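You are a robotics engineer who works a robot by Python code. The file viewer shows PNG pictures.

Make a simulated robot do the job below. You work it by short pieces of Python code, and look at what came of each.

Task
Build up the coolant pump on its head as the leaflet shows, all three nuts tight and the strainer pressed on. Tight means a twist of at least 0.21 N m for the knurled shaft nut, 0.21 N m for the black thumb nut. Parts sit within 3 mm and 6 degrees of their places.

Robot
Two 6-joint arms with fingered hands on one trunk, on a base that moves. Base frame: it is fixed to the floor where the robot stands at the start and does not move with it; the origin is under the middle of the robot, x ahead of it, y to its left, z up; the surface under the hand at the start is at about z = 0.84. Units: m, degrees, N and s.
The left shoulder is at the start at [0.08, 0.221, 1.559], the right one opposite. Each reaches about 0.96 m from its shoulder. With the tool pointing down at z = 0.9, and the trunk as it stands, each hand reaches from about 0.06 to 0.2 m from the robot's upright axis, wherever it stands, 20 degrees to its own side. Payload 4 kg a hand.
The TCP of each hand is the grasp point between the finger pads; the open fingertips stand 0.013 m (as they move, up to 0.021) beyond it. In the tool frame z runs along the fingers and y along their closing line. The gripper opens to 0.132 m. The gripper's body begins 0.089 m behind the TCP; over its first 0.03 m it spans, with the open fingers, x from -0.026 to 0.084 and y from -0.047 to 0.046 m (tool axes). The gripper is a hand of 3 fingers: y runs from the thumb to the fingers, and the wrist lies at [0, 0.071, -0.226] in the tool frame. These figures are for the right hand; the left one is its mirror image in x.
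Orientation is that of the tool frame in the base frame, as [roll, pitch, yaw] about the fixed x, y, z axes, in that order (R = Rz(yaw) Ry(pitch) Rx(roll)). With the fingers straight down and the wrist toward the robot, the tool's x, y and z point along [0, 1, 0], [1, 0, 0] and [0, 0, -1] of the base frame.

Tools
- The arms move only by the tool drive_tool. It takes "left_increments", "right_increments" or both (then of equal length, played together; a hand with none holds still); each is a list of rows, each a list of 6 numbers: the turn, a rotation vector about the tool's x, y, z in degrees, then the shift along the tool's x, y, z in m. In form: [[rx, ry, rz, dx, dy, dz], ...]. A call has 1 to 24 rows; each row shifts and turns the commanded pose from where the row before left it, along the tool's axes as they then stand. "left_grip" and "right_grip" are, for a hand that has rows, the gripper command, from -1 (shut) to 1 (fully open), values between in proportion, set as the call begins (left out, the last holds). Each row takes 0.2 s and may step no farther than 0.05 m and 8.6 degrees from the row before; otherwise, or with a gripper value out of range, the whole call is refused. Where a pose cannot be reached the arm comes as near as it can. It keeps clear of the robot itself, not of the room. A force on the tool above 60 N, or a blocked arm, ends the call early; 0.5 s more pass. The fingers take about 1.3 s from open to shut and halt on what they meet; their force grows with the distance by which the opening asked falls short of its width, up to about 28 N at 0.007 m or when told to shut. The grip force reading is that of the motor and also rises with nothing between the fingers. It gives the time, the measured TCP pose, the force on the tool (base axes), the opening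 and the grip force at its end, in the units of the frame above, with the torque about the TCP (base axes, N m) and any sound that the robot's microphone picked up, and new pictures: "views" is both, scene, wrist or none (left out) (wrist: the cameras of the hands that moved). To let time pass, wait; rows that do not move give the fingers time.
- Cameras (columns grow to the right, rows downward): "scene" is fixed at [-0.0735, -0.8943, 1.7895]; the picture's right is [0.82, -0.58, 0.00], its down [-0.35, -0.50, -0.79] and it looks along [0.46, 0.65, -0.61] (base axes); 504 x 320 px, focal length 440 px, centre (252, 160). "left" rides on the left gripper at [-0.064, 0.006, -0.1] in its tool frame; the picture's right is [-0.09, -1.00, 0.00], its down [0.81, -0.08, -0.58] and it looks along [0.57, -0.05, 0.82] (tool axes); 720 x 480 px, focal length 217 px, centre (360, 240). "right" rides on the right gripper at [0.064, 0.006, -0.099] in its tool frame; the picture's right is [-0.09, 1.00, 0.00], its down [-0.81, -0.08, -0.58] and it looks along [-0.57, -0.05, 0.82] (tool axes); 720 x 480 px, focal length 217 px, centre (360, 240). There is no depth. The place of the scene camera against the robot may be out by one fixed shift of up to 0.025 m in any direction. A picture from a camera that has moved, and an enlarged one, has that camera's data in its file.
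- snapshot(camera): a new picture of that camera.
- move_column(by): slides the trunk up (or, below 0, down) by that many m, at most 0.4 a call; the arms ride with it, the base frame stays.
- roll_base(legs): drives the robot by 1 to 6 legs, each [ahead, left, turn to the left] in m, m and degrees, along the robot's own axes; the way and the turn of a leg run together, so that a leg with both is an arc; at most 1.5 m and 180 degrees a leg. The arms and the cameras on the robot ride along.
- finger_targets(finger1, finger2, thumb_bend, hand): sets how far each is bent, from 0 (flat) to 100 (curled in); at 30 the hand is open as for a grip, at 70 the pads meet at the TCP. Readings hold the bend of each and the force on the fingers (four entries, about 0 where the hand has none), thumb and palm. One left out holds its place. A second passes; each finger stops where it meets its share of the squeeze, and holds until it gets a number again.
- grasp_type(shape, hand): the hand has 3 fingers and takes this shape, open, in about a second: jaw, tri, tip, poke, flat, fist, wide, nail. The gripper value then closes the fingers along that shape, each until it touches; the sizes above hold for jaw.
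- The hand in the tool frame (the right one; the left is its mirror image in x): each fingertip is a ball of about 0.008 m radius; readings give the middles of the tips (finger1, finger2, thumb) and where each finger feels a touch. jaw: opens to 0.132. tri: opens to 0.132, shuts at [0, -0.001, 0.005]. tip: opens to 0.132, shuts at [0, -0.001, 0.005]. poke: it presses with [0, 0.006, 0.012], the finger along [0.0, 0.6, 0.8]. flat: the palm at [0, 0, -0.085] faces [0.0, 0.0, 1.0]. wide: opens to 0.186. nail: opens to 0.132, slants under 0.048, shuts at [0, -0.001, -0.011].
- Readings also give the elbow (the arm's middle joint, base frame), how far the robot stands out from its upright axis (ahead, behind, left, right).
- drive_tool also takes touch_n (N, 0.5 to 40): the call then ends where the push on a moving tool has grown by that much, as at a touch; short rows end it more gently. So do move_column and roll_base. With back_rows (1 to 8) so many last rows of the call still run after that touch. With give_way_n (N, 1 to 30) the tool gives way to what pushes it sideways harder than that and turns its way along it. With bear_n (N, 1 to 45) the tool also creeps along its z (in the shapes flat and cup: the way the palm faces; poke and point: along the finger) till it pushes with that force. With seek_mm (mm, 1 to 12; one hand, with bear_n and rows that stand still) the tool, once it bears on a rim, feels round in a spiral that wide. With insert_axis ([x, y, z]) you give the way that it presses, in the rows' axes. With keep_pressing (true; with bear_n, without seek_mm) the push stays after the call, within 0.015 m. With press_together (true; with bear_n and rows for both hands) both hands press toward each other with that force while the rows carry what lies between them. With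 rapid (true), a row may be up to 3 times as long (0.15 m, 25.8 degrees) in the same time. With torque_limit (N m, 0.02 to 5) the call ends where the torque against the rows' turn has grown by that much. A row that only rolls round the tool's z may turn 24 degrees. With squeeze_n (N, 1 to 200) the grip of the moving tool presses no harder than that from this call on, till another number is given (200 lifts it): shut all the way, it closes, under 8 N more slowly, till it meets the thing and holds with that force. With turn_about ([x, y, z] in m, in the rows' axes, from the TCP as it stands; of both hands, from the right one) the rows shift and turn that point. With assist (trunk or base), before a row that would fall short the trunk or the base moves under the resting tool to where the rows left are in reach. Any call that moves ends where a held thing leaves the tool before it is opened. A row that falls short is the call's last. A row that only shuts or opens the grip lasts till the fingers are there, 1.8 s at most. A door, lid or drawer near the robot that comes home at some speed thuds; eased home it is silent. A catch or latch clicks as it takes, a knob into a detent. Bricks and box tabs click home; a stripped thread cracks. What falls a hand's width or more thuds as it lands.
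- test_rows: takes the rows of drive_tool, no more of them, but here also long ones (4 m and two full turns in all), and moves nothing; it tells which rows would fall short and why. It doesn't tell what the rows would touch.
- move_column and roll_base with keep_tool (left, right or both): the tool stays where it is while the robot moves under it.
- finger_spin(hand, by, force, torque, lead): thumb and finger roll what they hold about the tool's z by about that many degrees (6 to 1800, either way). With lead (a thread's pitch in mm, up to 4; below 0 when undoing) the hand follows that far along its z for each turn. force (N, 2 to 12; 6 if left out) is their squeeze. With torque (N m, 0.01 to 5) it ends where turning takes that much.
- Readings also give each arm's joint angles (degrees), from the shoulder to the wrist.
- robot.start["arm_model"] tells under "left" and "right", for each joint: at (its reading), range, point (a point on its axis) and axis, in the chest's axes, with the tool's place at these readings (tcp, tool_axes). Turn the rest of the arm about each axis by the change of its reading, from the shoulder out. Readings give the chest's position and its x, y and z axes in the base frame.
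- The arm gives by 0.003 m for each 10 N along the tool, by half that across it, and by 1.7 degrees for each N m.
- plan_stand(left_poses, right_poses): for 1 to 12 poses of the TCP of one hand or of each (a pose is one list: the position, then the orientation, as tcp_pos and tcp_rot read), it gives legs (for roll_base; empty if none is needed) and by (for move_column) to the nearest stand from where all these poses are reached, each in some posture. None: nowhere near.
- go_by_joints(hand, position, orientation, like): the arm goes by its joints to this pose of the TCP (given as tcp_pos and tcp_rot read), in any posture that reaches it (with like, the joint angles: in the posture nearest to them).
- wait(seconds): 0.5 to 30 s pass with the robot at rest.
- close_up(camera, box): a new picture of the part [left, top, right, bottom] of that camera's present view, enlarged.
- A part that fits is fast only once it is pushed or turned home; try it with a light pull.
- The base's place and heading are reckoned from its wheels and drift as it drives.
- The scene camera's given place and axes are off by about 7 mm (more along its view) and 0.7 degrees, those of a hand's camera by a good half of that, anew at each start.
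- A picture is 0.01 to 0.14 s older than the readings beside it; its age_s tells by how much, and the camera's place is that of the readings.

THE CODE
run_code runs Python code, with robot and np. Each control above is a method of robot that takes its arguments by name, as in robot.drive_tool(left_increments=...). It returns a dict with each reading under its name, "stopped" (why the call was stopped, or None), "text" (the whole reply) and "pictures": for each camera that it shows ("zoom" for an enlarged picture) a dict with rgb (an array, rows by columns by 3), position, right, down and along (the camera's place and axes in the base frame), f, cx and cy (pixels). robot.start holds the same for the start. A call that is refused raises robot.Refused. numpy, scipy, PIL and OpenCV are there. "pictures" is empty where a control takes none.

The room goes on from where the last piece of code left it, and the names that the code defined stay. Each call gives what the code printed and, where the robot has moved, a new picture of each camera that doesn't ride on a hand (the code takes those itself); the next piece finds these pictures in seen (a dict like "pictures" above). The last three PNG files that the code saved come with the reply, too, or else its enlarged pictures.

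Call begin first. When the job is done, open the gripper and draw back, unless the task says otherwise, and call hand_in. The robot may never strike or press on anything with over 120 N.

Request:
begin()

```text
The code runs in /workdir/runs/start0.
time_s: 0.0
left_tcp_pos: [0.5996, 0.221, 0.9424]
left_tcp_rot: [-179.9, -0.1, 89.9]
left_contact_force: [-0.1, 0.4, 0.7]
left_wrist_torque: [0.0, -0.01, 0.0]
left_gripper_width: 0.132
left_gripper_force: 0.0
left_shape: jaw
left_bend: [30.0, 30.0, 30.0]
left_finger forces: [0.0, 0.0, 0.0, 0.0, 0.0, 0.0]
left_fingertips: [[-0.0121, 0.0742, 0.0051], [0.0122, 0.0748, 0.0051], [-0.0001, -0.0743, 0.004]]
left_joint angles: [0.0, 38.9, 0.0, 37.0, 0.0, -115.7, 0.0]
left_elbow: [0.3444, 0.2189, 1.2893]
right_tcp_pos: [0.6003, -0.2205, 0.9421]
right_tcp_rot: [-179.8, 0.0, 90.0]
right_contact_force: [0.0, 0.0, -0.3]
right_wrist_torque: [-0.01, -0.03, 0.0]
right_gripper_width: 0.1319
right_gripper_force: 0.1
right_shape: jaw
right_bend: [30.0, 30.0, 30.0]
right_finger forces: [0.1, 0.0, 0.0, 0.0, 0.0, 0.1]
right_fingertips: [[0.0124, 0.074, 0.0047], [-0.0127, 0.0741, 0.0046], [-0.0003, -0.0752, 0.0035]]
right_joint angles: [0.0, 38.7, 0.0, 37.4, 0.0, -115.9, 0.0]
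right_elbow: [0.3443, -0.2189, 1.2888]
trunk travel left (down, up): [-0.811, 0.029]
robot x, y, heading: [-0.001, 0.0008, -0.1]
stands out: [0.726, 0.29, 0.293, 0.293]
chest position: [0.0058, -0.0006, 1.5588]
chest axes: [[1.0, 0.0, -0.0036], [0.0, 1.0, 0.0], [0.0036, 0.0, 1.0]]
at 0 s; pictures: scene
```

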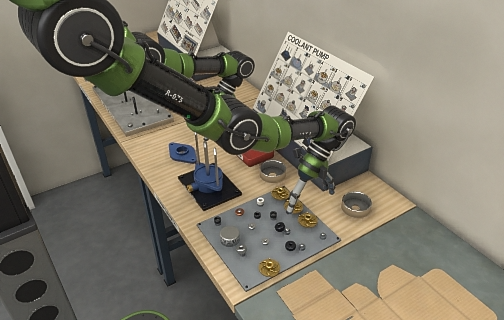

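```python
from PIL import Image
import json
def save(p,name):
    Image.fromarray(np.asarray(p['rgb']).astype(np.uint8)).save(name)
print(robot.start.keys())
print(robot.start['arm_model'])
r=robot.close_up(camera='scene',box=[250,25,380,150]); print(r['text']); save(r['pictures']['zoom'],'a.png')
r=robot.snapshot(camera='left'); save(r['pictures']['left'],'b.png'); print({k:v for k,v in r['pictures']['left'].items() if k!='rgb'})
r=robot.snapshot(camera='right'); save(r['pictures']['right'],'c.png')
```

```text
dict_keys(['stopped', 'text', 'time_s', 'left_tcp_pos', 'left_tcp_rot', 'left_contact_force', 'left_wrist_torque', 'left_gripper_width', 'left_gripper_force', 'left_shape', 'left_bend', 'left_finger forces', 'left_fingertips', 'left_joint angles', 'left_elbow', 'right_tcp_pos', 'right_tcp_rot', 'right_contact_force', 'right_wrist_torque', 'right_gripper_width', 'right_gripper_force', 'right_shape', 'right_bend', 'right_finger forces', 'right_fingertips', 'right_joint angles', 'right_elbow', 'trunk travel left (down, up)', 'robot x, y, heading', 'stands out', 'chest position', 'chest axes', 'pictures', 'arm_model'])
{'left': {'at': [0.0, 38.87, 0.0, 36.98, 0.0, -115.72, 0.0], 'range': [[-107.0, 107.0], [-66.0, 124.0], [0.0, 0.0], [2.0, 147.0], [-164.0, 164.0], [-115.0, 115.0], [-172.0, 172.0]], 'point': [[0.074, 0.2208, 0.104], [0.0744, 0.2208, 0.0004], [0.1453, 0.2208, -0.0869], [0.3402, 0.2208, -0.2668], [0.4373, 0.2208, -0.33], [0.663, 0.2208, -0.386], [0.6183, 0.2208, -0.4399]], 'axis': [[-0.0036, 0.0, 1.0], [0.0, -1.0, 0.0], [0.0, 0.0, 0.0], [0.0, -1.0, 0.0], [-0.9705, 0.0, 0.241], [0.0, -1.0, -0.0001], [0.6382, 0.0, 0.7699]], 'slides': [False, False, False, False, False, False, False], 'tcp': [0.5937, 0.2208, -0.6121], 'tool_axes': [[0.0, 1.0, 0.0], [1.0, 0.0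, 0.0059], [0.0059, 0.0, -1.0]]}, 'right': {'at': [0.0, 38.73, 0.0, 37.36, -0.01, -115.94, 0.0], 'range': [[-107.0, 107.0], [-66.0, 124.0], [0.0, 0.0], [2.0, 147.0], [-164.0, 164.0], [-115.0, 115.0], [-172.0, 172.0]], 'point': [[0.074, -0.2208, 0.104], [0.0744, -0.2208, 0.0004], [0.1451, -0.2208, -0.0871], [0.3396, -0.2208, -0.2674], [0.4369, -0.2209, -0.3303], [0.6628, -0.2209, -0.3854], [0.6182, -0.2209, -0.4393]], 'axis': [[0.0036, 0.0, -1.0], [-0.0001, -1.0, 0.0], [0.0, 0.0, 0.0], [-0.0001, -1.0, 0.0], [0.9715, 0.0, -0.2371], [0.0, -1.0, 0.0001], [-0.6382, 0.0, -0.7699]], 'slides': [False, False, False, False, False, False, False], 'tcp': [0.5935, -0.2209, -0.6114], 'tool_axes': [[0.0, 1.0, -0.0001], [1.0, 0.0, 0.006], [0.006, -0.0001, -1.0]]}}
2.56 times; it has an f, cx and cy of its own
{'position': array([0.6068, 0.1572, 1.0417]), 'right': array([-9.955e-01, -9.450e-02,  7.000e-04]), 'down': array([-0.0768,  0.8138,  0.5759]), 'along': array([-0.055 ,  0.5733, -0.8175]), 'f': 216.8, 'cx': 360.0, 'cy': 240.0, 'age_s': 0.043}
at 0 s; pictures: a.png, b.png, c.png
```

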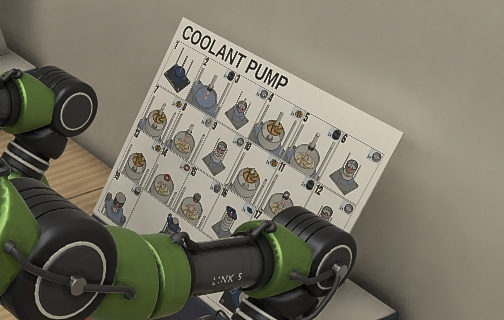

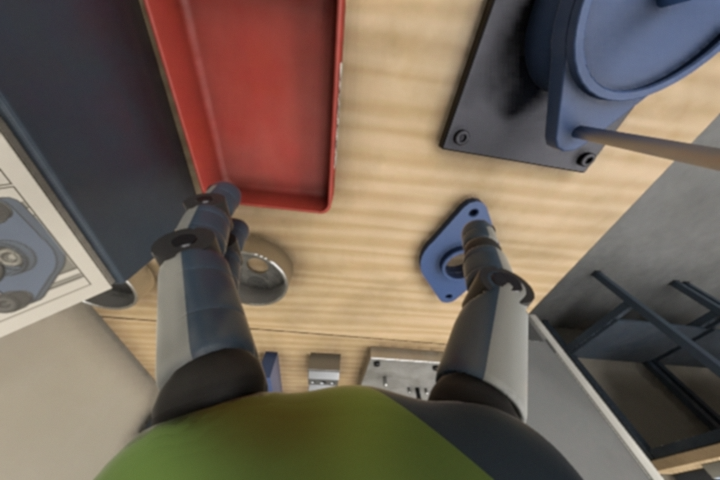

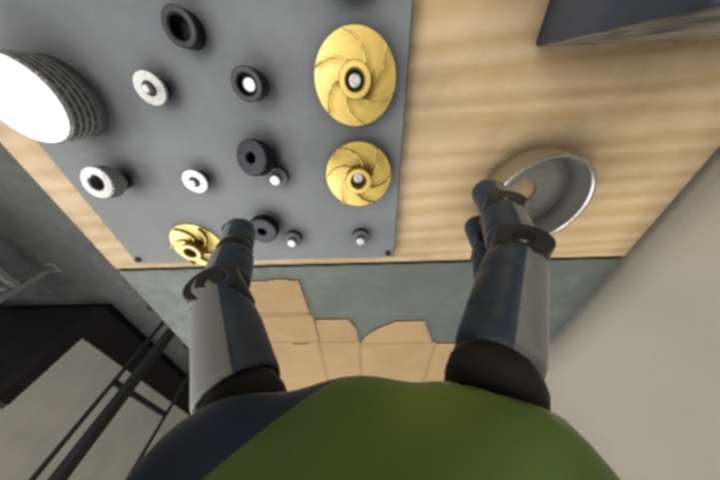

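```python
r=robot.close_up(camera='scene',box=[180,160,380,300]); save(r['pictures']['zoom'],'a.png')
r=robot.close_up(camera='scene',box=[150,120,300,215]); save(r['pictures']['zoom'],'b.png')
r=robot.close_up(camera='scene',box=[270,30,378,100]); save(r['pictures']['zoom'],'c.png')
print({k:v for k,v in robot.start['pictures']['scene'].items() if k!='rgb'})
import time
```

```text
{'position': array([-0.0735, -0.8943,  1.7895]), 'right': array([ 0.8152, -0.5792,  0.    ]), 'down': array([-0.3525, -0.496 , -0.7936]), 'along': array([ 0.4597,  0.6469, -0.6085]), 'f': 439.6, 'cx': 252.0, 'cy': 160.0, 'age_s': 0.059}
at 0 s; pictures: a.png, b.png, c.png
```

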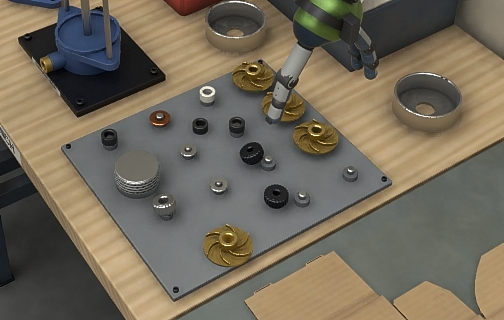

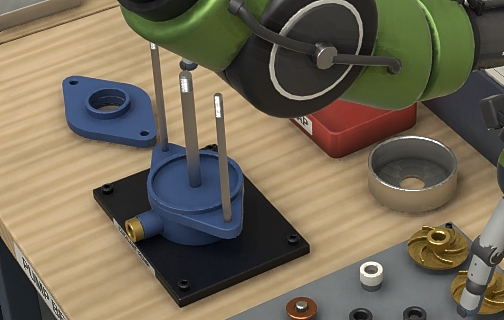

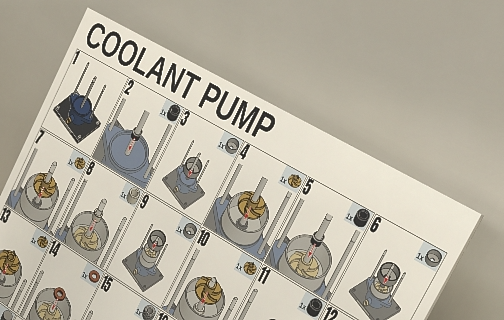

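```python
from scipy.spatial.transform import Rotation as Ro
import cv2
np.set_printoptions(precision=4,suppress=True,linewidth=160)
S=dict(robot.start)
def upd(r):
    for k,v in r.items():
        if k not in('pictures','text'): S[k]=v
    return r
def Rm(rpy): return Ro.from_euler('xyz',rpy,degrees=True).as_matrix()
def rpy(R): return Ro.from_matrix(R).as_euler('xyz',degrees=True)
def pose(h): return np.array(S[h+'_tcp_pos'],float),Rm(S[h+'_tcp_rot'])
RD=np.array([[0,1,0],[1,0,0],[0,0,-1]],float).T
def Rz(a): return Ro.from_euler('z',a,degrees=True).as_matrix()
def Ry(a): return Ro.from_euler('y',a,degrees=True).as_matrix()
def Rx(a): return Ro.from_euler('x',a,degrees=True).as_matrix()
def mkrows(p0,R0,p1,R1,step=0.04,ang=8.0,n=None):
    p0=np.array(p0,float);p1=np.array(p1,float)
    rv=Ro.from_matrix(R0.T@R1).as_rotvec()
    if n is None: n=max(1,int(np.ceil(max(np.linalg.norm(p1-p0)/step,np.degrees(np.linalg.norm(rv))/ang))))
    rows=[];R=R0.copy();d=(p1-p0)/n;dR=Ro.from_rotvec(rv/n).as_matrix()
    for i in range(n):
        rows.append(list(np.degrees(rv/n))+list(R.T@d)); R=R@dR
    return [[float(x) for x in r] for r in rows]
def st(h):
    print(h,'pos',np.array(S[h+'_tcp_pos']),'rot',S[h+'_tcp_rot'],'F',S[h+'_contact_force'],'T',S[h+'_wrist_torque'],'w',S[h+'_gripper_width'],'gf',S[h+'_gripper_force'],'J',S[h+'_joint angles'],'stop',S['stopped'])
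r=robot.test_rows(right_increments=mkrows(*pose('right'),[0.5,-0.45,1.05],RD))
print(r['text'])
r=upd(robot.drive_tool(right_increments=mkrows(*pose('right'),[0.58,-0.22,1.05],RD)))
print(r['text'])
r=upd(robot.drive_tool(right_increments=mkrows(*pose('right'),[0.45,-0.5,1.05],RD)))
st('right')
```

```text
right hand would fall short: row 1, 2, 3, 4, 5, 6, 7 (row 1: joint 5 at its end (1 is at the shoulder); short by 0.037 m and 0.0 degrees; no clear posture reaches the last pose from here; it does with the base 0.45 m ahead and 0.0 to the left; with assist the robot looks for a place from which the rows are in reach)
right fingertips at the last pose, as now bent (base frame): [[0.572, -0.438, 1.047], [0.572, -0.462, 1.047], [0.423, -0.45, 1.047]]
time_s: 0.8
left_tcp_pos: [0.5996, 0.221, 0.9426]
left_tcp_rot: [-179.9, -0.1, 89.9]
left_contact_force: [0.2, -0.2, 0.0]
left_wrist_torque: [-0.02, 0.01, 0.03]
left_gripper_width: 0.132
left_gripper_force: 0.0
left_shape: jaw
left_bend: [30.0, 30.0, 30.0]
left_finger forces: [0.0, 0.1, 0.1, 0.0, 0.0, 0.0]
left_fingertips: [[-0.0121, 0.0742, 0.0051], [0.0122, 0.0748, 0.0051], [-0.0001, -0.0743, 0.004]]
left_joint angles: [0.0, 38.9, 0.0, 36.8, 0.0, -115.7, 0.0]
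left_elbow: [0.3426, 0.2208, 1.2921]
right_tcp_pos: [0.6007, -0.2209, 0.9429]
right_tcp_rot: [-179.8, 0.0, 90.0]
right_contact_force: [0.3, 0.3, -0.6]
right_wrist_torque: [0.02, 0.0, 0.01]
right_gripper_width: 0.1319
right_gripper_force: 0.0
right_shape: jaw
right_bend: [30.0, 30.0, 30.0]
right_finger forces: [0.0, 0.0, 0.0, 0.0, 0.1, 0.1]
right_fingertips: [[0.0124, 0.074, 0.0047], [-0.0127, 0.0741, 0.0046], [-0.0003, -0.0752, 0.0035]]
right_joint angles: [0.0, 38.9, 0.0, 37.1, 0.0, -116.0, 0.0]
right_elbow: [0.3454, -0.2224, 1.2889]
right hand out of reach, approached as far as the arm can: row 1 (row 1: joint 5 at its end (1 is at the shoulder); short by 0.036 m and 0.0 degrees)
right joints allow a turn about the tool's z of: [170.0, -170.0]
trunk travel left (down, up): [-0.811, 0.029]
robot x, y, heading: [-0.001, 0.0008, -0.1]
stands out: [0.727, 0.29, 0.293, 0.293]
chest position: [0.0058, -0.0006, 1.5588]
chest axes: [[1.0, 0.0, -0.0036], [0.0, 1.0, 0.0], [0.0036, 0.0, 1.0]]
right pos [ 0.6016 -0.2222  0.9424] rot [-179.8, 0.0, 90.0] F [-0.3, -0.1, 0.9] T [-0.02, -0.04, -0.02] w 0.1319 gf 0.1 J [0.1, 38.9, 0.0, 37.0, -0.1, -115.9, -0.2] stop None
at 1 s; pictures: scene
```

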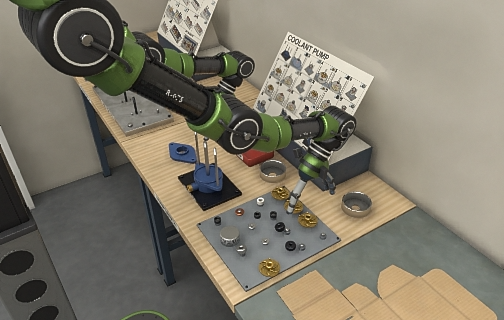

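```python
from scipy.optimize import least_squares
AM=robot.start['arm_model']
def fk_chest(h,q,pts=False):
    m=AM[h]; R=np.eye(3); t=np.zeros(3); P=[]
    for i in range(7):
        a=np.array(m['axis'][i]); p=np.array(m['point'][i])
        P.append(R@p+t)
        if np.linalg.norm(a)<0.5: continue
        a=a/np.linalg.norm(a)
        Ri=Ro.from_rotvec(a*np.radians(q[i]-m['at'][i])).as_matrix()
        t=R@(p-Ri@p)+t; R=R@Ri
    T=np.array(m['tool_axes']).T
    U,_,V=np.linalg.svd(T); T=U@V
    if pts: return R@np.array(m['tcp'])+t,R@T,P
    return R@np.array(m['tcp'])+t,R@T
def chest():
    return np.array(S['chest position']),np.array(S['chest axes']).T
def fk(h,q,ch=None):
    c,C=ch or chest(); p,R=fk_chest(h,q); return c+C@p,C@R
IDX=[0,1,3,4,5,6]
def ik(h,p,R,q0=None,ch=None):
    m=AM[h]; lo=np.array(m['range'])[IDX,0]; hi=np.array(m['range'])[IDX,1]
    q0=np.array(S[h+'_joint angles'] if q0 is None else q0,float)
    def full(x):
        q=np.zeros(7); q[IDX]=x; return q
    def f(x):
        pp,RR=fk(h,full(x),ch)
        return np.r_[(pp-p)*1000,np.degrees(Ro.from_matrix(R.T@RR).as_rotvec())*3]
    s=least_squares(f,np.clip(q0[IDX],lo+.01,hi-.01),bounds=(lo,hi),max_nfev=60)
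    return full(s.x),np.linalg.norm(s.fun)
def ray(p,u,v):
    d=np.array(p['along'])+np.array(p['right'])*(u-p['cx'])/p['f']+np.array(p['down'])*(v-p['cy'])/p['f']
    return np.array(p['position']),d/np.linalg.norm(d)
def onz(p,u,v,z):
    o,d=ray(p,u,v); return o+d*(z-o[2])/d[2]
def proj(p,X):
    d=np.array(X)-np.array(p['position']); z=d@np.array(p['along'])
    return np.array([p['cx']+p['f']*(d@np.array(p['right']))/z,p['cy']+p['f']*(d@np.array(p['down']))/z])
sc=robot.start['pictures']['scene']
for n,(u,v) in dict(head=(208,186),cover=(182,153),bowl1=(273,174),bowl2=(356,207),t1=(197,224),t2=(285,185),t3=(341,240),t4=(245,291),edge1=(232,305),edge2=(415,205),edge3=(80,90),red=(258,160)).items():
    print(n,onz(sc,u,v,0.84))
print(fk('right',S['right_joint angles']),pose('right'))
for P in [(0.6,-0.22,0.94),(0.48,0.03,1.05),(0.48,0.03,0.9),(0.42,-0.25,0.86),(0.42,-0.25,1.05),(0.7,-0.25,0.86)]:
    print(P); q=None
    for sgn in(1,-1):
        q=S['right_joint angles']
        for a in range(0,181,30):
            q,e=ik('right',np.array(P),Rz(sgn*a)@RD,q); print('  yaw',90+sgn*a,q.round(0),round(e,1))
```

```text
head [0.444  0.0843 0.84  ]
cover [0.4611 0.2961 0.84  ]
bowl1 [0.6567 0.0097 0.84  ]
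bowl2 [ 0.7685 -0.2687  0.84  ]
t1 [ 0.3283 -0.0456  0.84  ]
t2 [ 0.6541 -0.0587  0.84  ]
t3 [ 0.6335 -0.3402  0.84  ]
t4 [ 0.3104 -0.3231  0.84  ]
edge1 [ 0.2607 -0.3383  0.84  ]
edge2 [ 0.9258 -0.3693  0.84  ]
edge3 [0.3142 0.9815 0.84  ]
red [0.6612 0.1028 0.84  ]
(array([ 0.5969, -0.2225,  0.9452]), array([[-0.0013,  1.    , -0.0002],
       [ 1.    ,  0.0013,  0.0006],
       [ 0.0006, -0.0002, -1.    ]])) (array([ 0.6016, -0.2222,  0.9424]), array([[ 0.    ,  1.    , -0.0035],
       [ 1.    , -0.    ,  0.    ],
       [-0.    , -0.0035, -1.    ]]))
(0.6, -0.22, 0.94)
  yaw 90 [  -0.   41.    0.   33.    0. -113.    0.] 0.0
  yaw 120 [  -4.   38.    0.   38.  -18. -112.  -28.] 0.0
  yaw 150 [  -6.   31.    0.   49.  -32. -105.  -55.] 0.0
  yaw 180 [ -8.  24.   0.  61. -40. -91. -81.] 0.0
  yaw 210 [  -7.   17.    0.   71.  -38.  -75. -107.] 0.0
  yaw 240 [  -5.   12.    0.   78.  -25.  -58. -138.] 0.0
  yaw 270 [  -2.   10.    0.   80.   -7.  -51. -172.] 13.7
  yaw 90 [  -0.   41.    0.   33.    0. -113.    0.] 0.0
  yaw 60 [   3.   38.    0.   38.   18. -112.   28.] 0.0
  yaw 30 [   6.   31.    0.   50.   32. -105.   55.] 0.0
  yaw 0 [  8.  24.   0.  61.  40. -91.  81.] 0.0
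  yaw -30 [  7.  17.   0.  71.  38. -74. 107.] 0.0
  yaw -60 [  4.  12.   0.  78.  25. -58. 139.] 0.0
  yaw -90 [  2.  10.   0.  80.   7. -51. 172.] 14.6
(0.48, 0.03, 1.05)
  yaw 90 [ -28.   61.    0.    2.   19. -115.   30.] 68.3
  yaw 120 [ -32.   61.    0.    2.    1. -115.    2.] 67.6
  yaw 150 [ -35.   61.    0.    2.  -17. -115.  -26.] 67.7
  yaw 180 [ -39.   61.    0.    2.  -31. -111.  -50.] 78.1
  yaw 210 [ -41.   60.    0.    2.  -40. -100.  -73.] 96.4
  yaw 240 [-42.  60.   0.   2. -42. -87. -98.] 117.8
  yaw 270 [ -39.   61.    0.    2.  -32.  -72. -129.] 137.3
  yaw 90 [ -28.   61.    0.    2.   19. -115.   30.] 68.3
  yaw 60 [ -25.   61.    0.    2.   33. -110.   53.] 80.4
  yaw 30 [-23.  60.   0.   2.  41. -98.  77.] 99.4
  yaw 0 [-23.  60.   0.   2.  42. -85. 102.] 120.9
  yaw -30 [-26.  61.   0.   2.  29. -70. 135.] 139.5
  yaw -60 [-29.  62.   0.   2.   8. -63. 172.] 148.1
  yaw -90 [-23.  60.   0.   2.  18. -61. 172.] 175.8
(0.48, 0.03, 0.9)
  yaw 90 [ -28.   28.    0.   47.   19. -111.   29.] 0.0
  yaw 120 [ -32.   31.    0.   43.    1. -114.    2.] 0.0
  yaw 150 [ -36.   29.    0.   46.  -17. -112.  -25.] 0.0
  yaw 180 [ -39.   24.    0.   55.  -31. -104.  -52.] 0.0
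  yaw 210 [-41.  17.   0.  65. -39. -90. -77.] 0.0
  yaw 240 [ -40.   11.    0.   74.  -39.  -73. -102.] 0.0
  yaw 270 [ -37.    6.    0.   80.  -28.  -55. -133.] 0.0
  yaw 90 [ -28.   28.    0.   47.   19. -111.   29.] 0.0
  yaw 60 [ -25.   23.    0.   56.   33. -102.   56.] 0.0
  yaw 30 [-24.  16.   0.  66.  40. -88.  80.] 0.0
  yaw 0 [-24.  10.   0.  75.  38. -70. 106.] 0.0
  yaw -30 [-28.   5.   0.  80.  25. -53. 138.] 0.0
  yaw -60 [-29.   4.   0.  82.   8. -45. 172.] 17.7
  yaw -90 [-21.   0.   0.  81.  21. -36. 172.] 90.2
(0.42, -0.25, 0.86)
  yaw 90 [   4.    6.    0.   72.   -3. -115.   -5.] 11.6
  yaw 120 [  -1.    5.    0.   73.  -20. -114.  -31.] 0.0
  yaw 150 [  -5.    1.    0.   78.  -33. -103.  -56.] 0.0
  yaw 180 [ -7.  -4.   0.  84. -40. -87. -78.] 0.0
  yaw 210 [  -6.   -9.    0.   89.  -40.  -67. -102.] 0.0
  yaw 240 [  -1.  -14.    0.   93.  -27.  -47. -136.] 0.0
  yaw 270 [   0.  -15.    0.   94.   -9.  -38. -172.] 19.1
  yaw 90 [   4.    6.    0.   72.   -3. -115.   -5.] 11.6
  yaw 60 [   9.    6.    0.   73.   15. -115.   23.] 3.3
  yaw 30 [  13.    3.    0.   76.   29. -107.   48.] 0.0
  yaw 0 [ 16.  -2.   0.  82.  38. -92.  71.] 0.0
  yaw -30 [ 16.  -8.   0.  88.  41. -74.  94.] 0.0
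  yaw -60 [ 13. -12.   0.  92.  33. -53. 123.] 0.0
  yaw -90 [  6. -15.   0.  94.   6. -40. 171.] 0.0
(0.42, -0.25, 1.05)
  yaw 90 [   5.   53.    0.    2.   -3. -115.   -7.] 151.8
  yaw 120 [   2.   53.    0.    2.  -20. -115.  -39.] 147.7
  yaw 150 [  -4.   53.    0.    2.  -34. -115.  -59.] 149.4
  yaw 180 [  -9.   53.    0.    2.  -43. -110.  -77.] 165.7
  yaw 210 [ -10.   53.    0.    2.  -44.  -97. -101.] 186.9
  yaw 240 [  -6.   54.    0.    2.  -31.  -82. -135.] 206.3
  yaw 270 [   0.   55.    0.    2.   -8.  -75. -172.] 215.2
  yaw 90 [   5.   53.    0.    2.   -3. -115.   -7.] 151.8
  yaw 60 [   7.   53.    0.    2.   15. -115.   30.] 149.1
  yaw 30 [  12.   54.    0.    2.   30. -115.   53.] 147.4
  yaw 0 [  18.   53.    0.    2.   41. -114.   70.] 159.4
  yaw -30 [  19.   53.    0.    2.   45. -102.   93.] 180.0
  yaw -60 [ 17.  54.   0.   2.  38. -87. 122.] 200.8
  yaw -90 [  7.  55.   0.   2.   7. -75. 170.] 213.2
(0.7, -0.25, 0.86)
  yaw 90 [  2.  47.   0.  12.  -2. -81.  -2.] 74.2
  yaw 120 [ -0.  47.   0.  12. -19. -78. -23.] 69.6
  yaw 150 [ -2.  46.   0.  12. -34. -70. -42.] 57.9
  yaw 180 [ -3.  45.   0.  12. -46. -59. -61.] 41.4
  yaw 210 [ -3.  44.   0.  12. -53. -43. -82.] 23.4
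  yaw 240 [  -1.   43.    0.   12.  -47.  -26. -111.] 8.9
  yaw 270 [   2.   47.    0.    4.   -9.  -10. -172.] 9.9
  yaw 90 [  2.  47.   0.  12.  -2. -81.  -2.] 74.2
  yaw 60 [  5.  47.   0.  12.  16. -79.  19.] 70.9
  yaw 30 [  7.  46.   0.  12.  31. -72.  39.] 60.4
  yaw 0 [  8.  45.   0.  12.  44. -61.  58.] 44.5
  yaw -30 [  8.  44.   0.  12.  52. -46.  78.] 26.5
  yaw -60 [  6.  44.   0.  12.  50. -29. 104.] 10.9
  yaw -90 [  3.  43.   0.  12.   7. -15. 171.] 3.7
at 1 s; pictures: none, as the robot has not moved
```

```python
def RY(yaw): return Rz(yaw)@Rx(180)
def drive(h,rows,grip=None,**kw):
    a={h+'_increments':rows}
    if grip is not None: a[h+'_grip']=float(grip)
    a.update(kw)
    r=upd(robot.drive_tool(**a))
    t=r['text']
    for l in t.split('\n'):
        if any(w in l for w in('out of reach','sound','heard','short','stopped','left the','slip')): print('!!',l)
    return r
def test(h,rows):
    t=robot.test_rows(**{h+'_increments':rows})['text']
    return ('fall short' not in t),t
def mv(h,p=None,R=None,step=0.04,ang=8.0,chk=True,**kw):
    p0,R0=pose(h)
    if p is None: p=p0
    if R is None: R=R0
    rows=mkrows(p0,R0,p,R,step,ang)
    if chk and len(rows)<=24:
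        ok,t=test(h,rows)
        if not ok: print(t); raise RuntimeError('unreachable')
    for i in range(0,len(rows),24):
        r=drive(h,rows[i:i+24],**kw)
        if r['stopped']: print('STOPPED',r['stopped']); break
    return r
def snap(c,name=None):
    p=robot.snapshot(camera=c)['pictures'][c]
    if name: save(p,name)
    return p
def zoom(c,box,name=None):
    p=robot.close_up(camera=c,box=[int(round(b)) for b in box])['pictures']['zoom']
    if name: save(p,name)
    return p
print(test('right',mkrows(*pose('right'),[0.6,-0.22,0.945],RY(150))))
mv('right',[0.6,-0.22,0.945],RY(150)); st('right')
mv('right',[0.58,-0.22,1.02],RY(190)); st('right')
p=snap('right','a.png')
```

```text
(True, 'every row is in reach\nright fingertips at the last pose, as now bent (base frame): [[0.624, -0.149, 0.942], [0.645, -0.161, 0.942], [0.56, -0.284, 0.943]]')
right pos [ 0.5975 -0.2182  0.9468] rot [179.9, 0.2, 149.9] F [-0.2, 0.3, 0.3] T [0.0, -0.02, 0.02] w 0.1319 gf 0.0 J [-6.6, 29.2, 0.0, 54.6, -32.7, -107.1, -56.5] stop None
right pos [ 0.5813 -0.2213  1.0198] rot [-179.9, -0.5, -169.7] F [-0.3, -0.1, 0.7] T [0.01, 0.03, -0.01] w 0.1319 gf 0.0 J [-8.1, 17.6, 0.0, 84.5, -40.5, -98.1, -99.7] stop None
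at 6 s; pictures: scene, a.png
```

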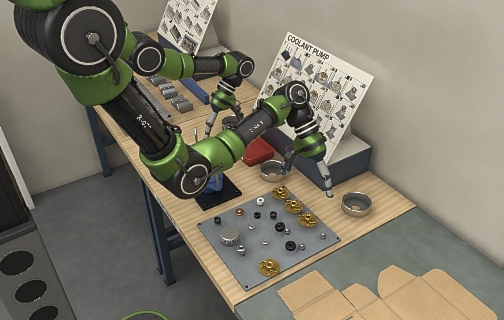

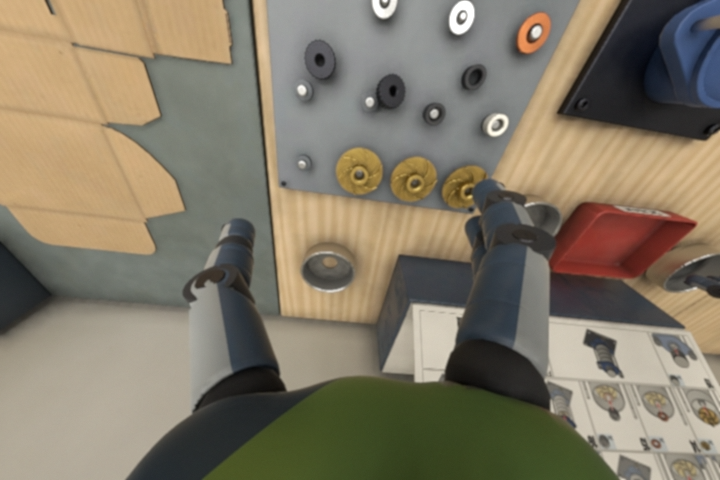

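```python
mv('right',[0.58,-0.15,1.14],Ry(-35)@RY(185)); st('right')
mv('right',[0.64,-0.03,1.17],Ry(-50)@RY(180)); st('right')
p=snap('right'); Image.fromarray(p['rgb'][::-1,::-1]).save('a.png')
```

```text
right pos [ 0.5778 -0.1496  1.1401] rot [-176.5, 35.1, -174.1] F [-0.9, -1.1, 0.0] T [0.0, -0.01, -0.02] w 0.1319 gf 0.1 J [-21.6, 4.8, 0.0, 114.4, -51.3, -95.7, -76.5] stop None
right pos [ 0.6403 -0.0326  1.1692] rot [180.0, 50.0, -179.9] F [-0.5, 1.2, 0.3] T [-0.01, -0.01, 0.02] w 0.1319 gf 0.1 J [-34.0, 15.4, 0.0, 99.2, -59.9, -95.0, -53.7] stop None
at 10 s; pictures: scene, a.png
```

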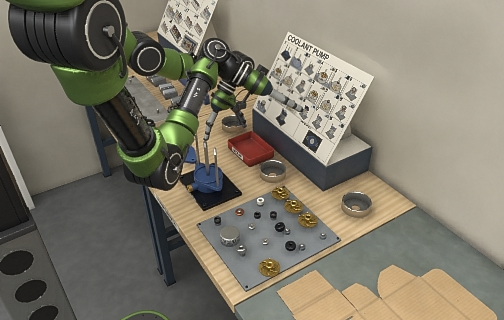

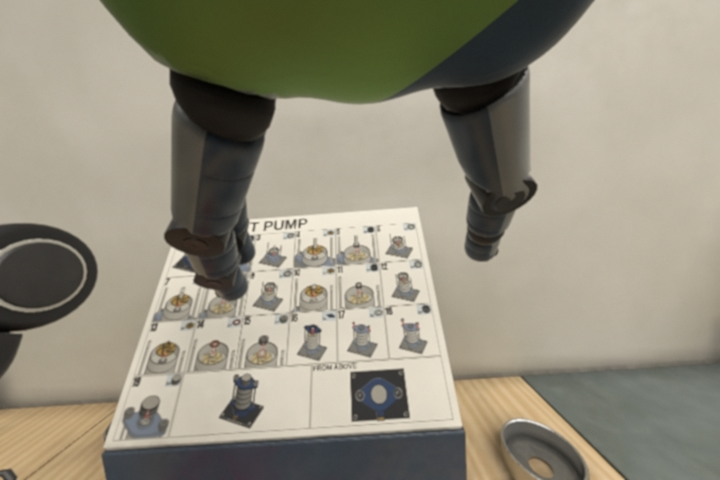

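```python
def tri(rays):
    A=np.zeros((3,3));b=np.zeros(3)
    for o,d in rays:
        M=np.eye(3)-np.outer(d,d);A+=M;b+=M@o
    X=np.linalg.solve(A,b)
    return X,[float(np.linalg.norm((np.eye(3)-np.outer(d,d))@(X-o))) for o,d in rays]
for a,b in [((418,208),(375,76)),((463,427),(327,165)),((105,447),(252,108))]:
    print(tri([ray(p,720-a[0],480-a[1]),ray(sc,*b)]))
z=zoom('right',[720-330,480-330,720-150,480-210]); Image.fromarray(z['rgb'][::-1,::-1]).save('a.png')
z=zoom('right',[720-450,480-330,720-270,480-210]); Image.fromarray(z['rgb'][::-1,::-1]).save('b.png')
z=zoom('right',[720-450,480-450,720-110,480-300]); Image.fromarray(z['rgb'][::-1,::-1]).save('c.png')
```

```text
(array([ 0.8987, -0.1488,  1.1997]), [0.0017118027900248354, 0.0017118027900244694])
(array([ 0.751 , -0.1424,  0.9336]), [0.00011965465461884077, 0.0001196546546189721])
(array([0.7018, 0.1938, 1.0017]), [0.005862792566920651, 0.0058627925669208405])
at 10 s; pictures: a.png, b.png, c.png
```

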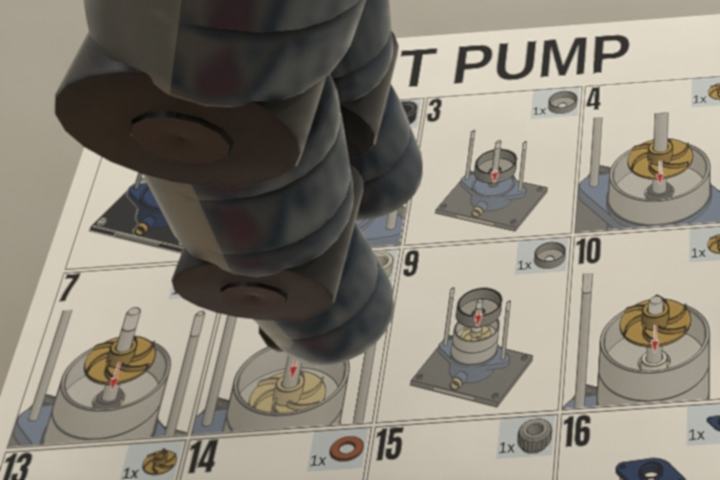

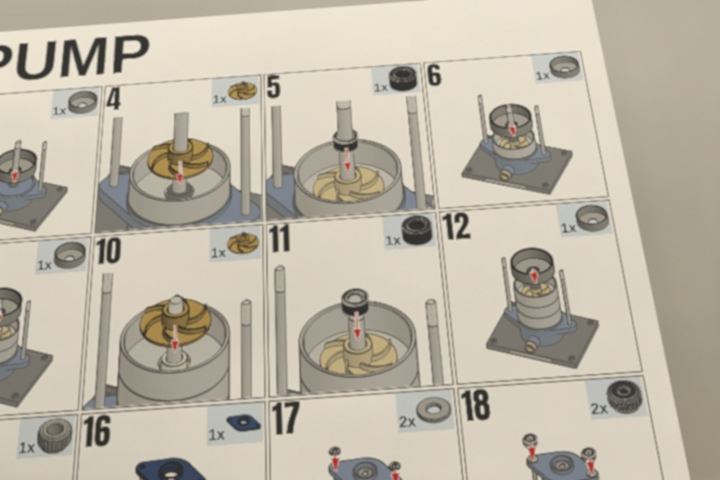

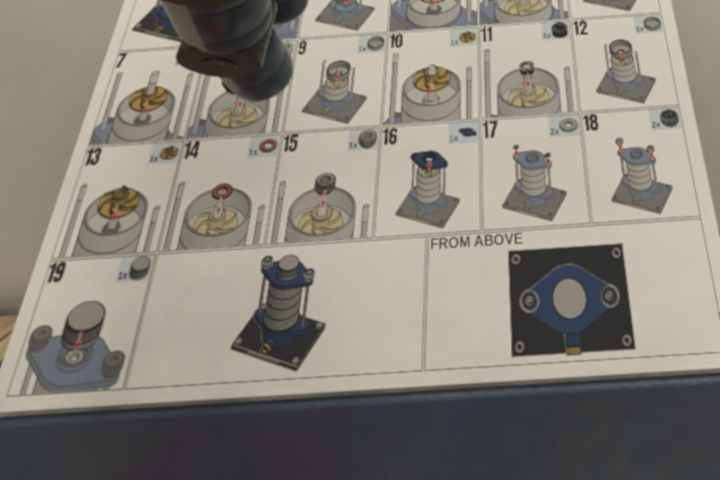

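```python
mv('right',[0.75,0.01,1.25],Ry(-50)@RY(180)); st('right')
p=snap('right'); Image.fromarray(p['rgb'][::-1,::-1]).save('a.png')
```

```text
right pos [0.7491 0.011  1.2533] rot [180.0, 50.0, 180.0] F [0.4, -0.2, 0.1] T [0.0, 0.0, 0.03] w 0.1319 gf 0.1 J [-31.6, 36.6, 0.0, 80.2, -59.1, -94.2, -56.7] stop None
at 11 s; pictures: scene, a.png
```

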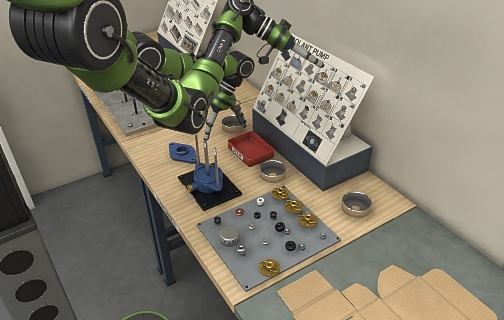

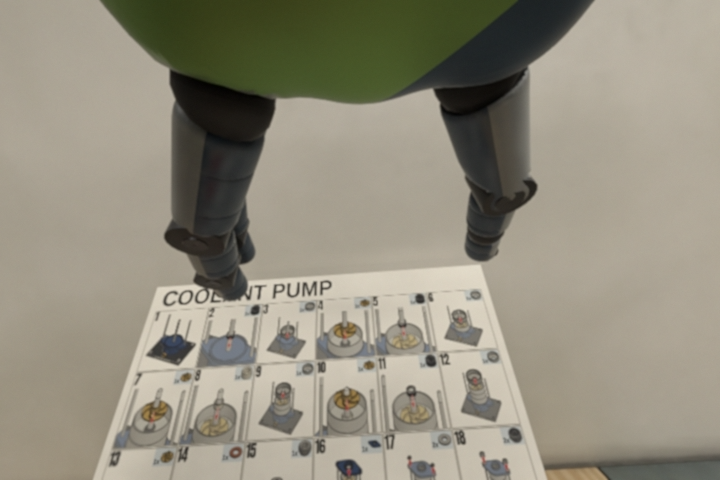

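```python
def zf(c,b,name):
    z=zoom(c,[720-b[2],480-b[3],720-b[0],480-b[1]]); Image.fromarray(z['rgb'][::-1,::-1]).save(name); return z
zf('right',[135,290,270,380],'a.png');zf('right',[255,285,390,375],'b.png');zf('right',[365,280,500,370],'c.png');
```

```text
at 11 s; pictures: a.png, b.png, c.png
```

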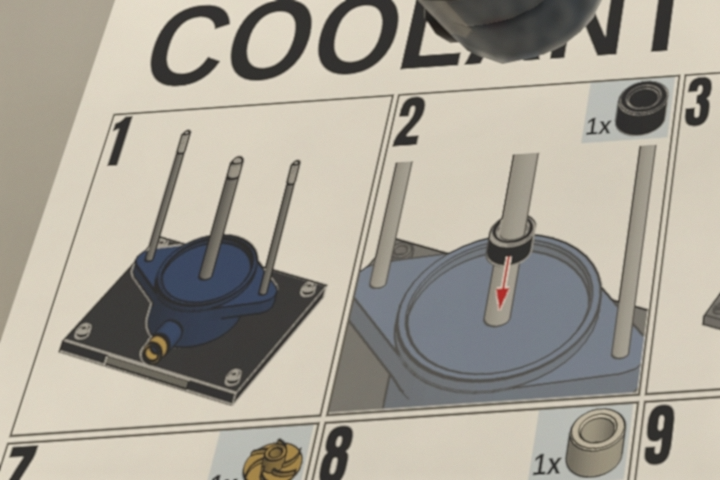

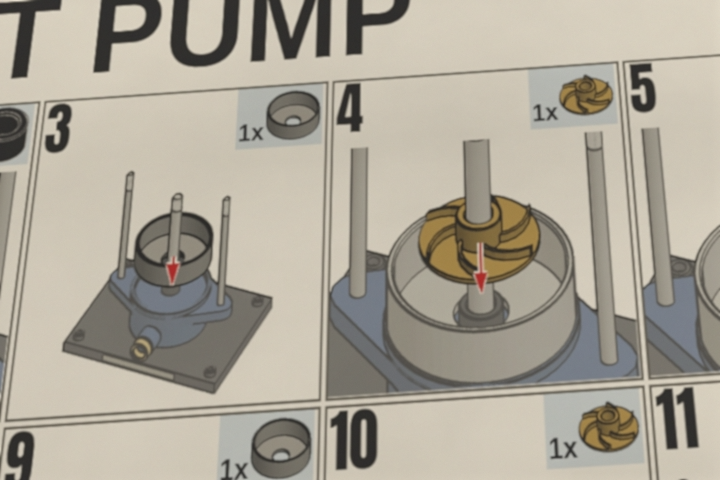

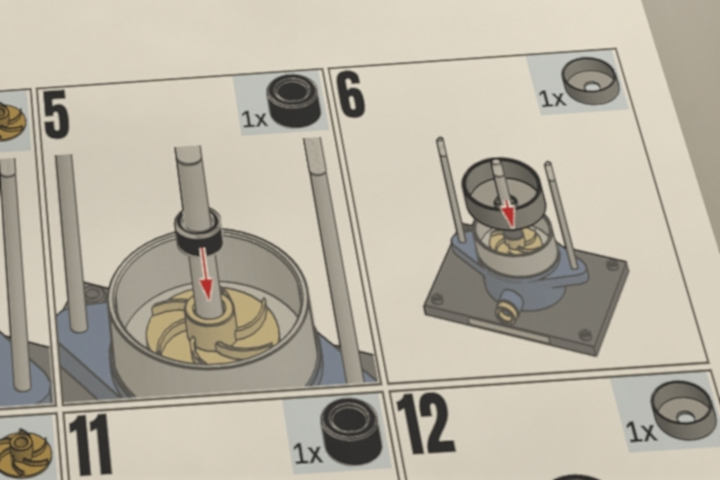

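```python
zf('right',[110,360,260,460],'a.png');zf('right',[240,350,390,450],'b.png');zf('right',[372,345,522,445],'c.png');
```

```text
at 11 s; pictures: a.png, b.png, c.png
```

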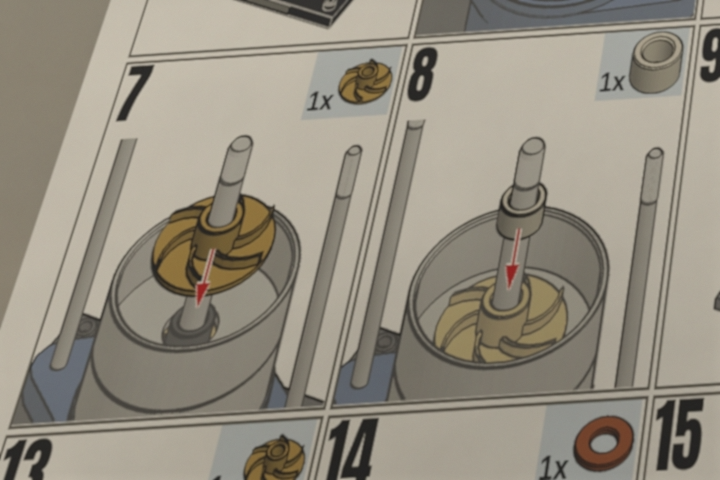

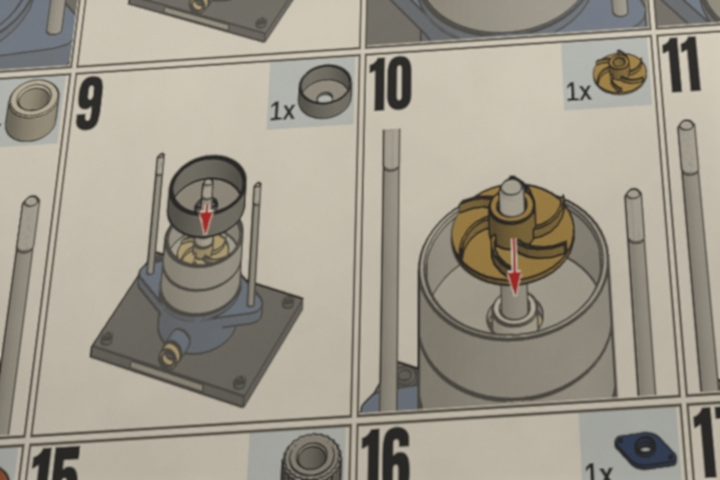

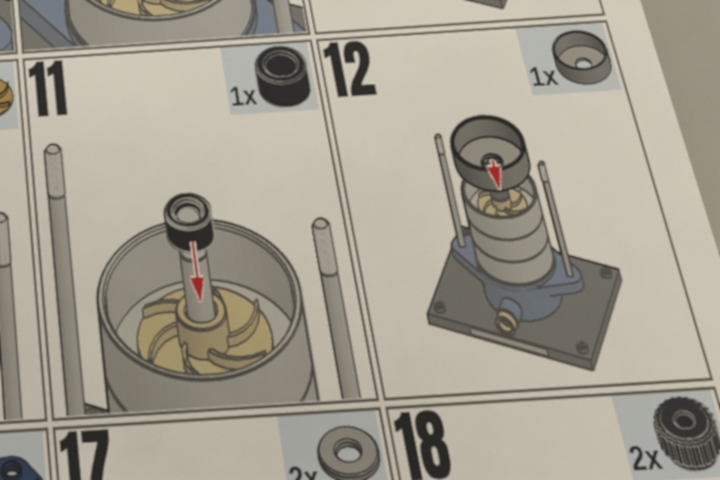

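```python
mv('right',[0.70,0.01,1.13],Ry(-45)@RY(180)); st('right')
p=snap('right'); Image.fromarray(p['rgb'][::-1,::-1]).save('a.png')
```

```text
right pos [0.7003 0.011  1.1279] rot [179.7, 45.3, 179.8] F [-1.1, -0.5, 0.4] T [0.01, -0.04, 0.03] w 0.1319 gf 0.0 J [-33.5, 27.2, 0.0, 77.0, -56.8, -91.9, -47.8] stop None
at 13 s; pictures: scene, a.png
```

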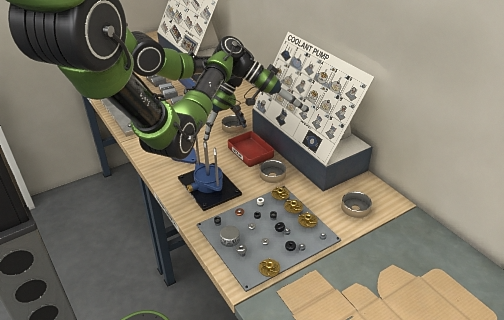

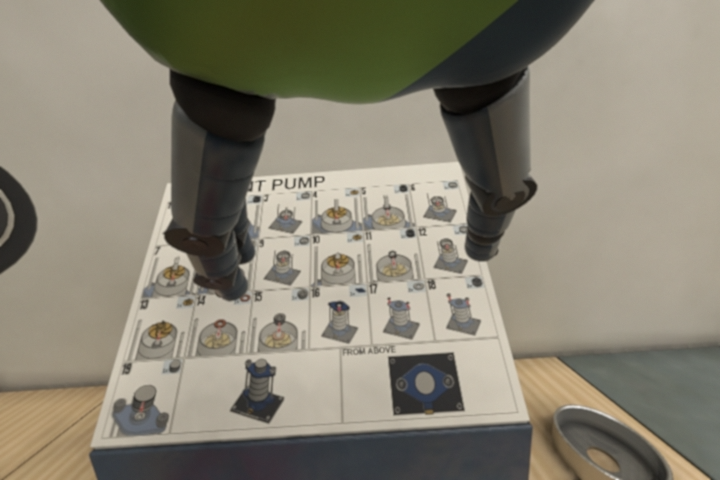

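```python
zf('right',[120,275,255,365],'a.png');zf('right',[245,272,380,362],'b.png');zf('right',[365,265,500,355],'c.png');
```

```text
at 13 s; pictures: a.png, b.png, c.png
```

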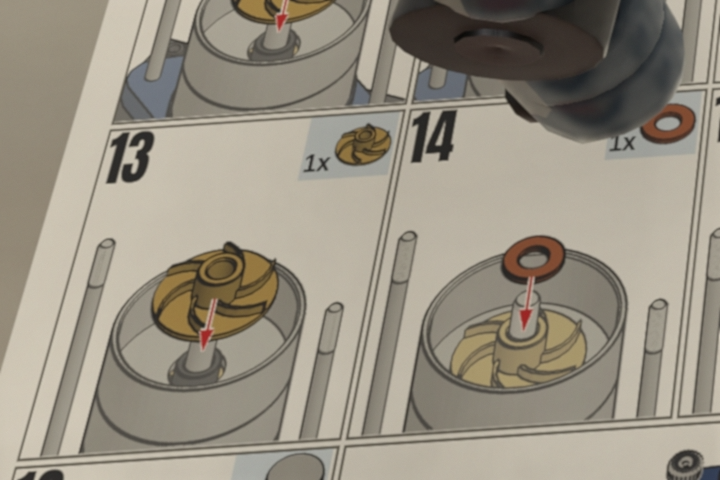

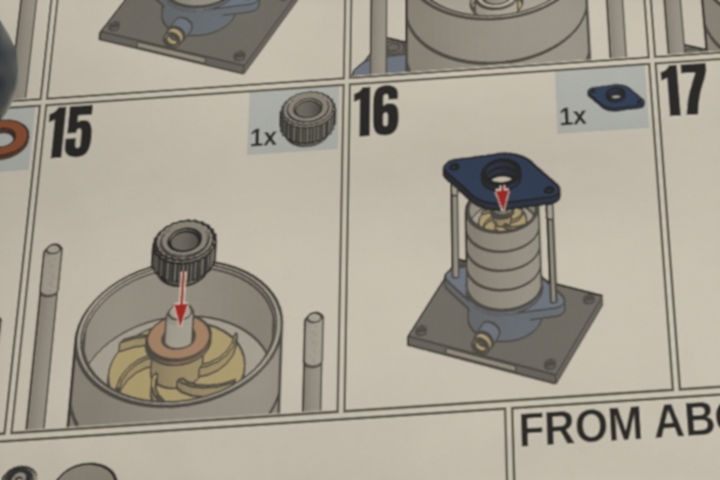

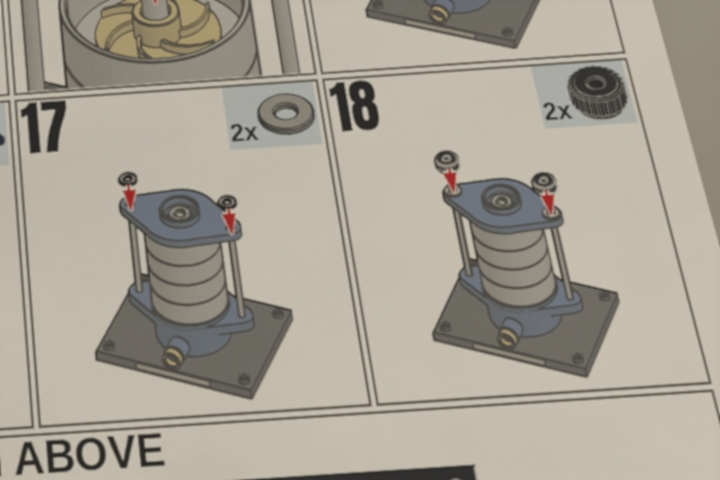

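```python
zf('right',[90,355,220,442],'a.png');zf('right',[195,350,325,437],'b.png');zf('right',[360,340,490,427],'c.png');
```

```text
at 13 s; pictures: a.png, b.png, c.png
```

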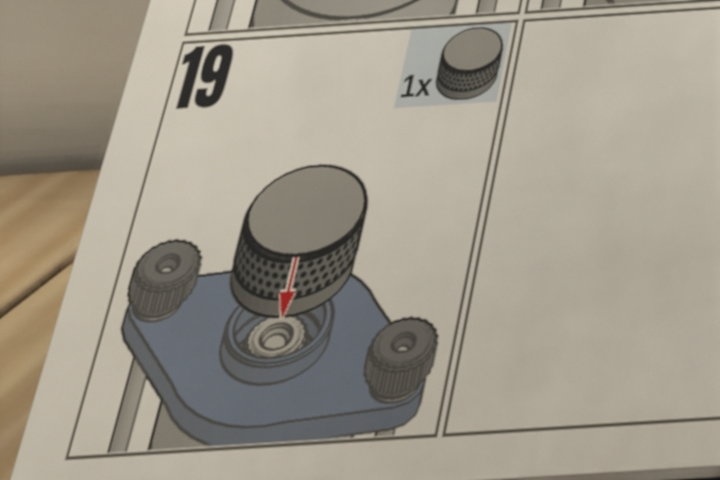

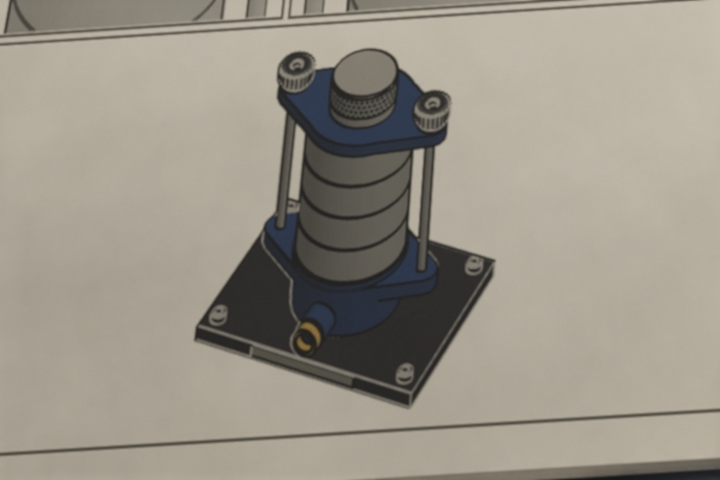

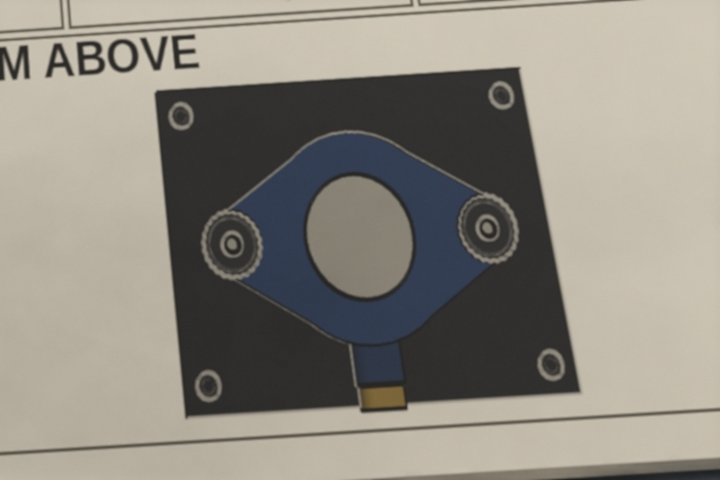

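```python
mv('right',[0.58,-0.15,1.12],Ry(-20)@RY(190)); st('right')
mv('right',[0.48,-0.2,1.03],RY(190)); st('right')
p=snap('right','a.png')
mv('left',[0.6,0.221,0.945],RY(30)); st('left')
mv('left',[0.58,0.30,1.06],RY(-10)); st('left')
p=snap('left','b.png')
```

```text
right pos [ 0.5799 -0.1493  1.1191] rot [-176.7, 19.5, -169.4] F [-0.6, 0.0, 0.0] T [0.0, 0.0, 0.01] w 0.1319 gf 0.1 J [-18.9, 11.8, 0.0, 106.8, -46.8, -101.5, -90.9] stop None
right pos [ 0.4792 -0.2015  1.0329] rot [180.0, 0.2, -170.1] F [0.5, 0.5, 1.0] T [0.0, 0.0, 0.01] w 0.1319 gf 0.1 J [-13.0, 3.1, 0.0, 105.6, -42.0, -106.0, -99.9] stop None
left pos [0.5965 0.2204 0.9462] rot [-179.8, -0.2, 30.2] F [0.0, 0.9, -0.8] T [0.02, 0.02, 0.0] w 0.132 gf 0.0 J [-6.5, 29.4, 0.0, 54.1, -32.9, -106.9, -56.5] stop None
left pos [0.58   0.2991 1.0584] rot [179.8, 0.2, -10.4] F [0.7, -0.3, -0.9] T [0.02, 0.01, 0.02] w 0.132 gf 0.0 J [1.1, 17.5, 0.0, 91.1, -39.2, -97.2, -110.6] stop None
at 20 s; pictures: scene, a.png, b.png
```

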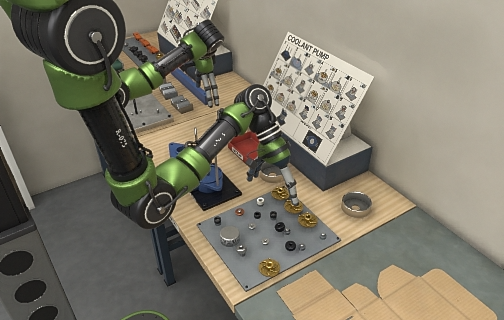

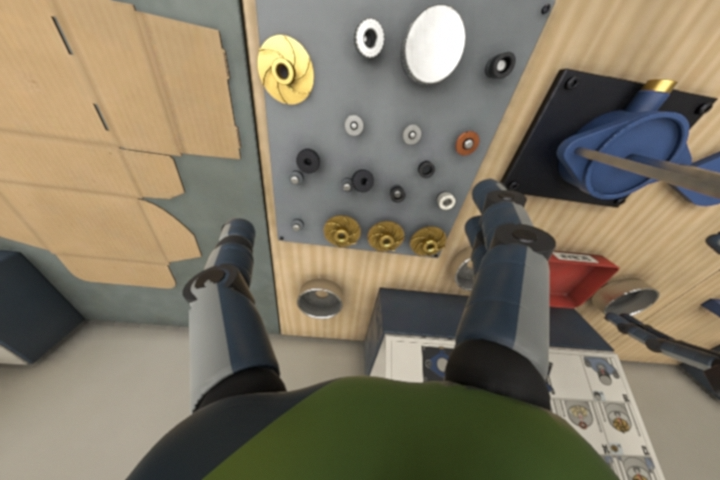

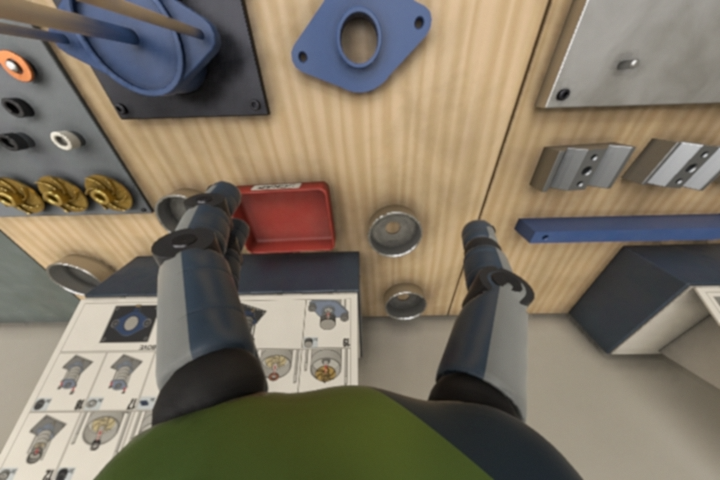

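```python
zoom('right',[270,100,495,250],'a.png');zoom('right',[245,0,545,200],'b.png');zoom('scene',[205,180,345,285],'c.png');
```

```text
at 20 s; pictures: a.png, b.png, c.png
```

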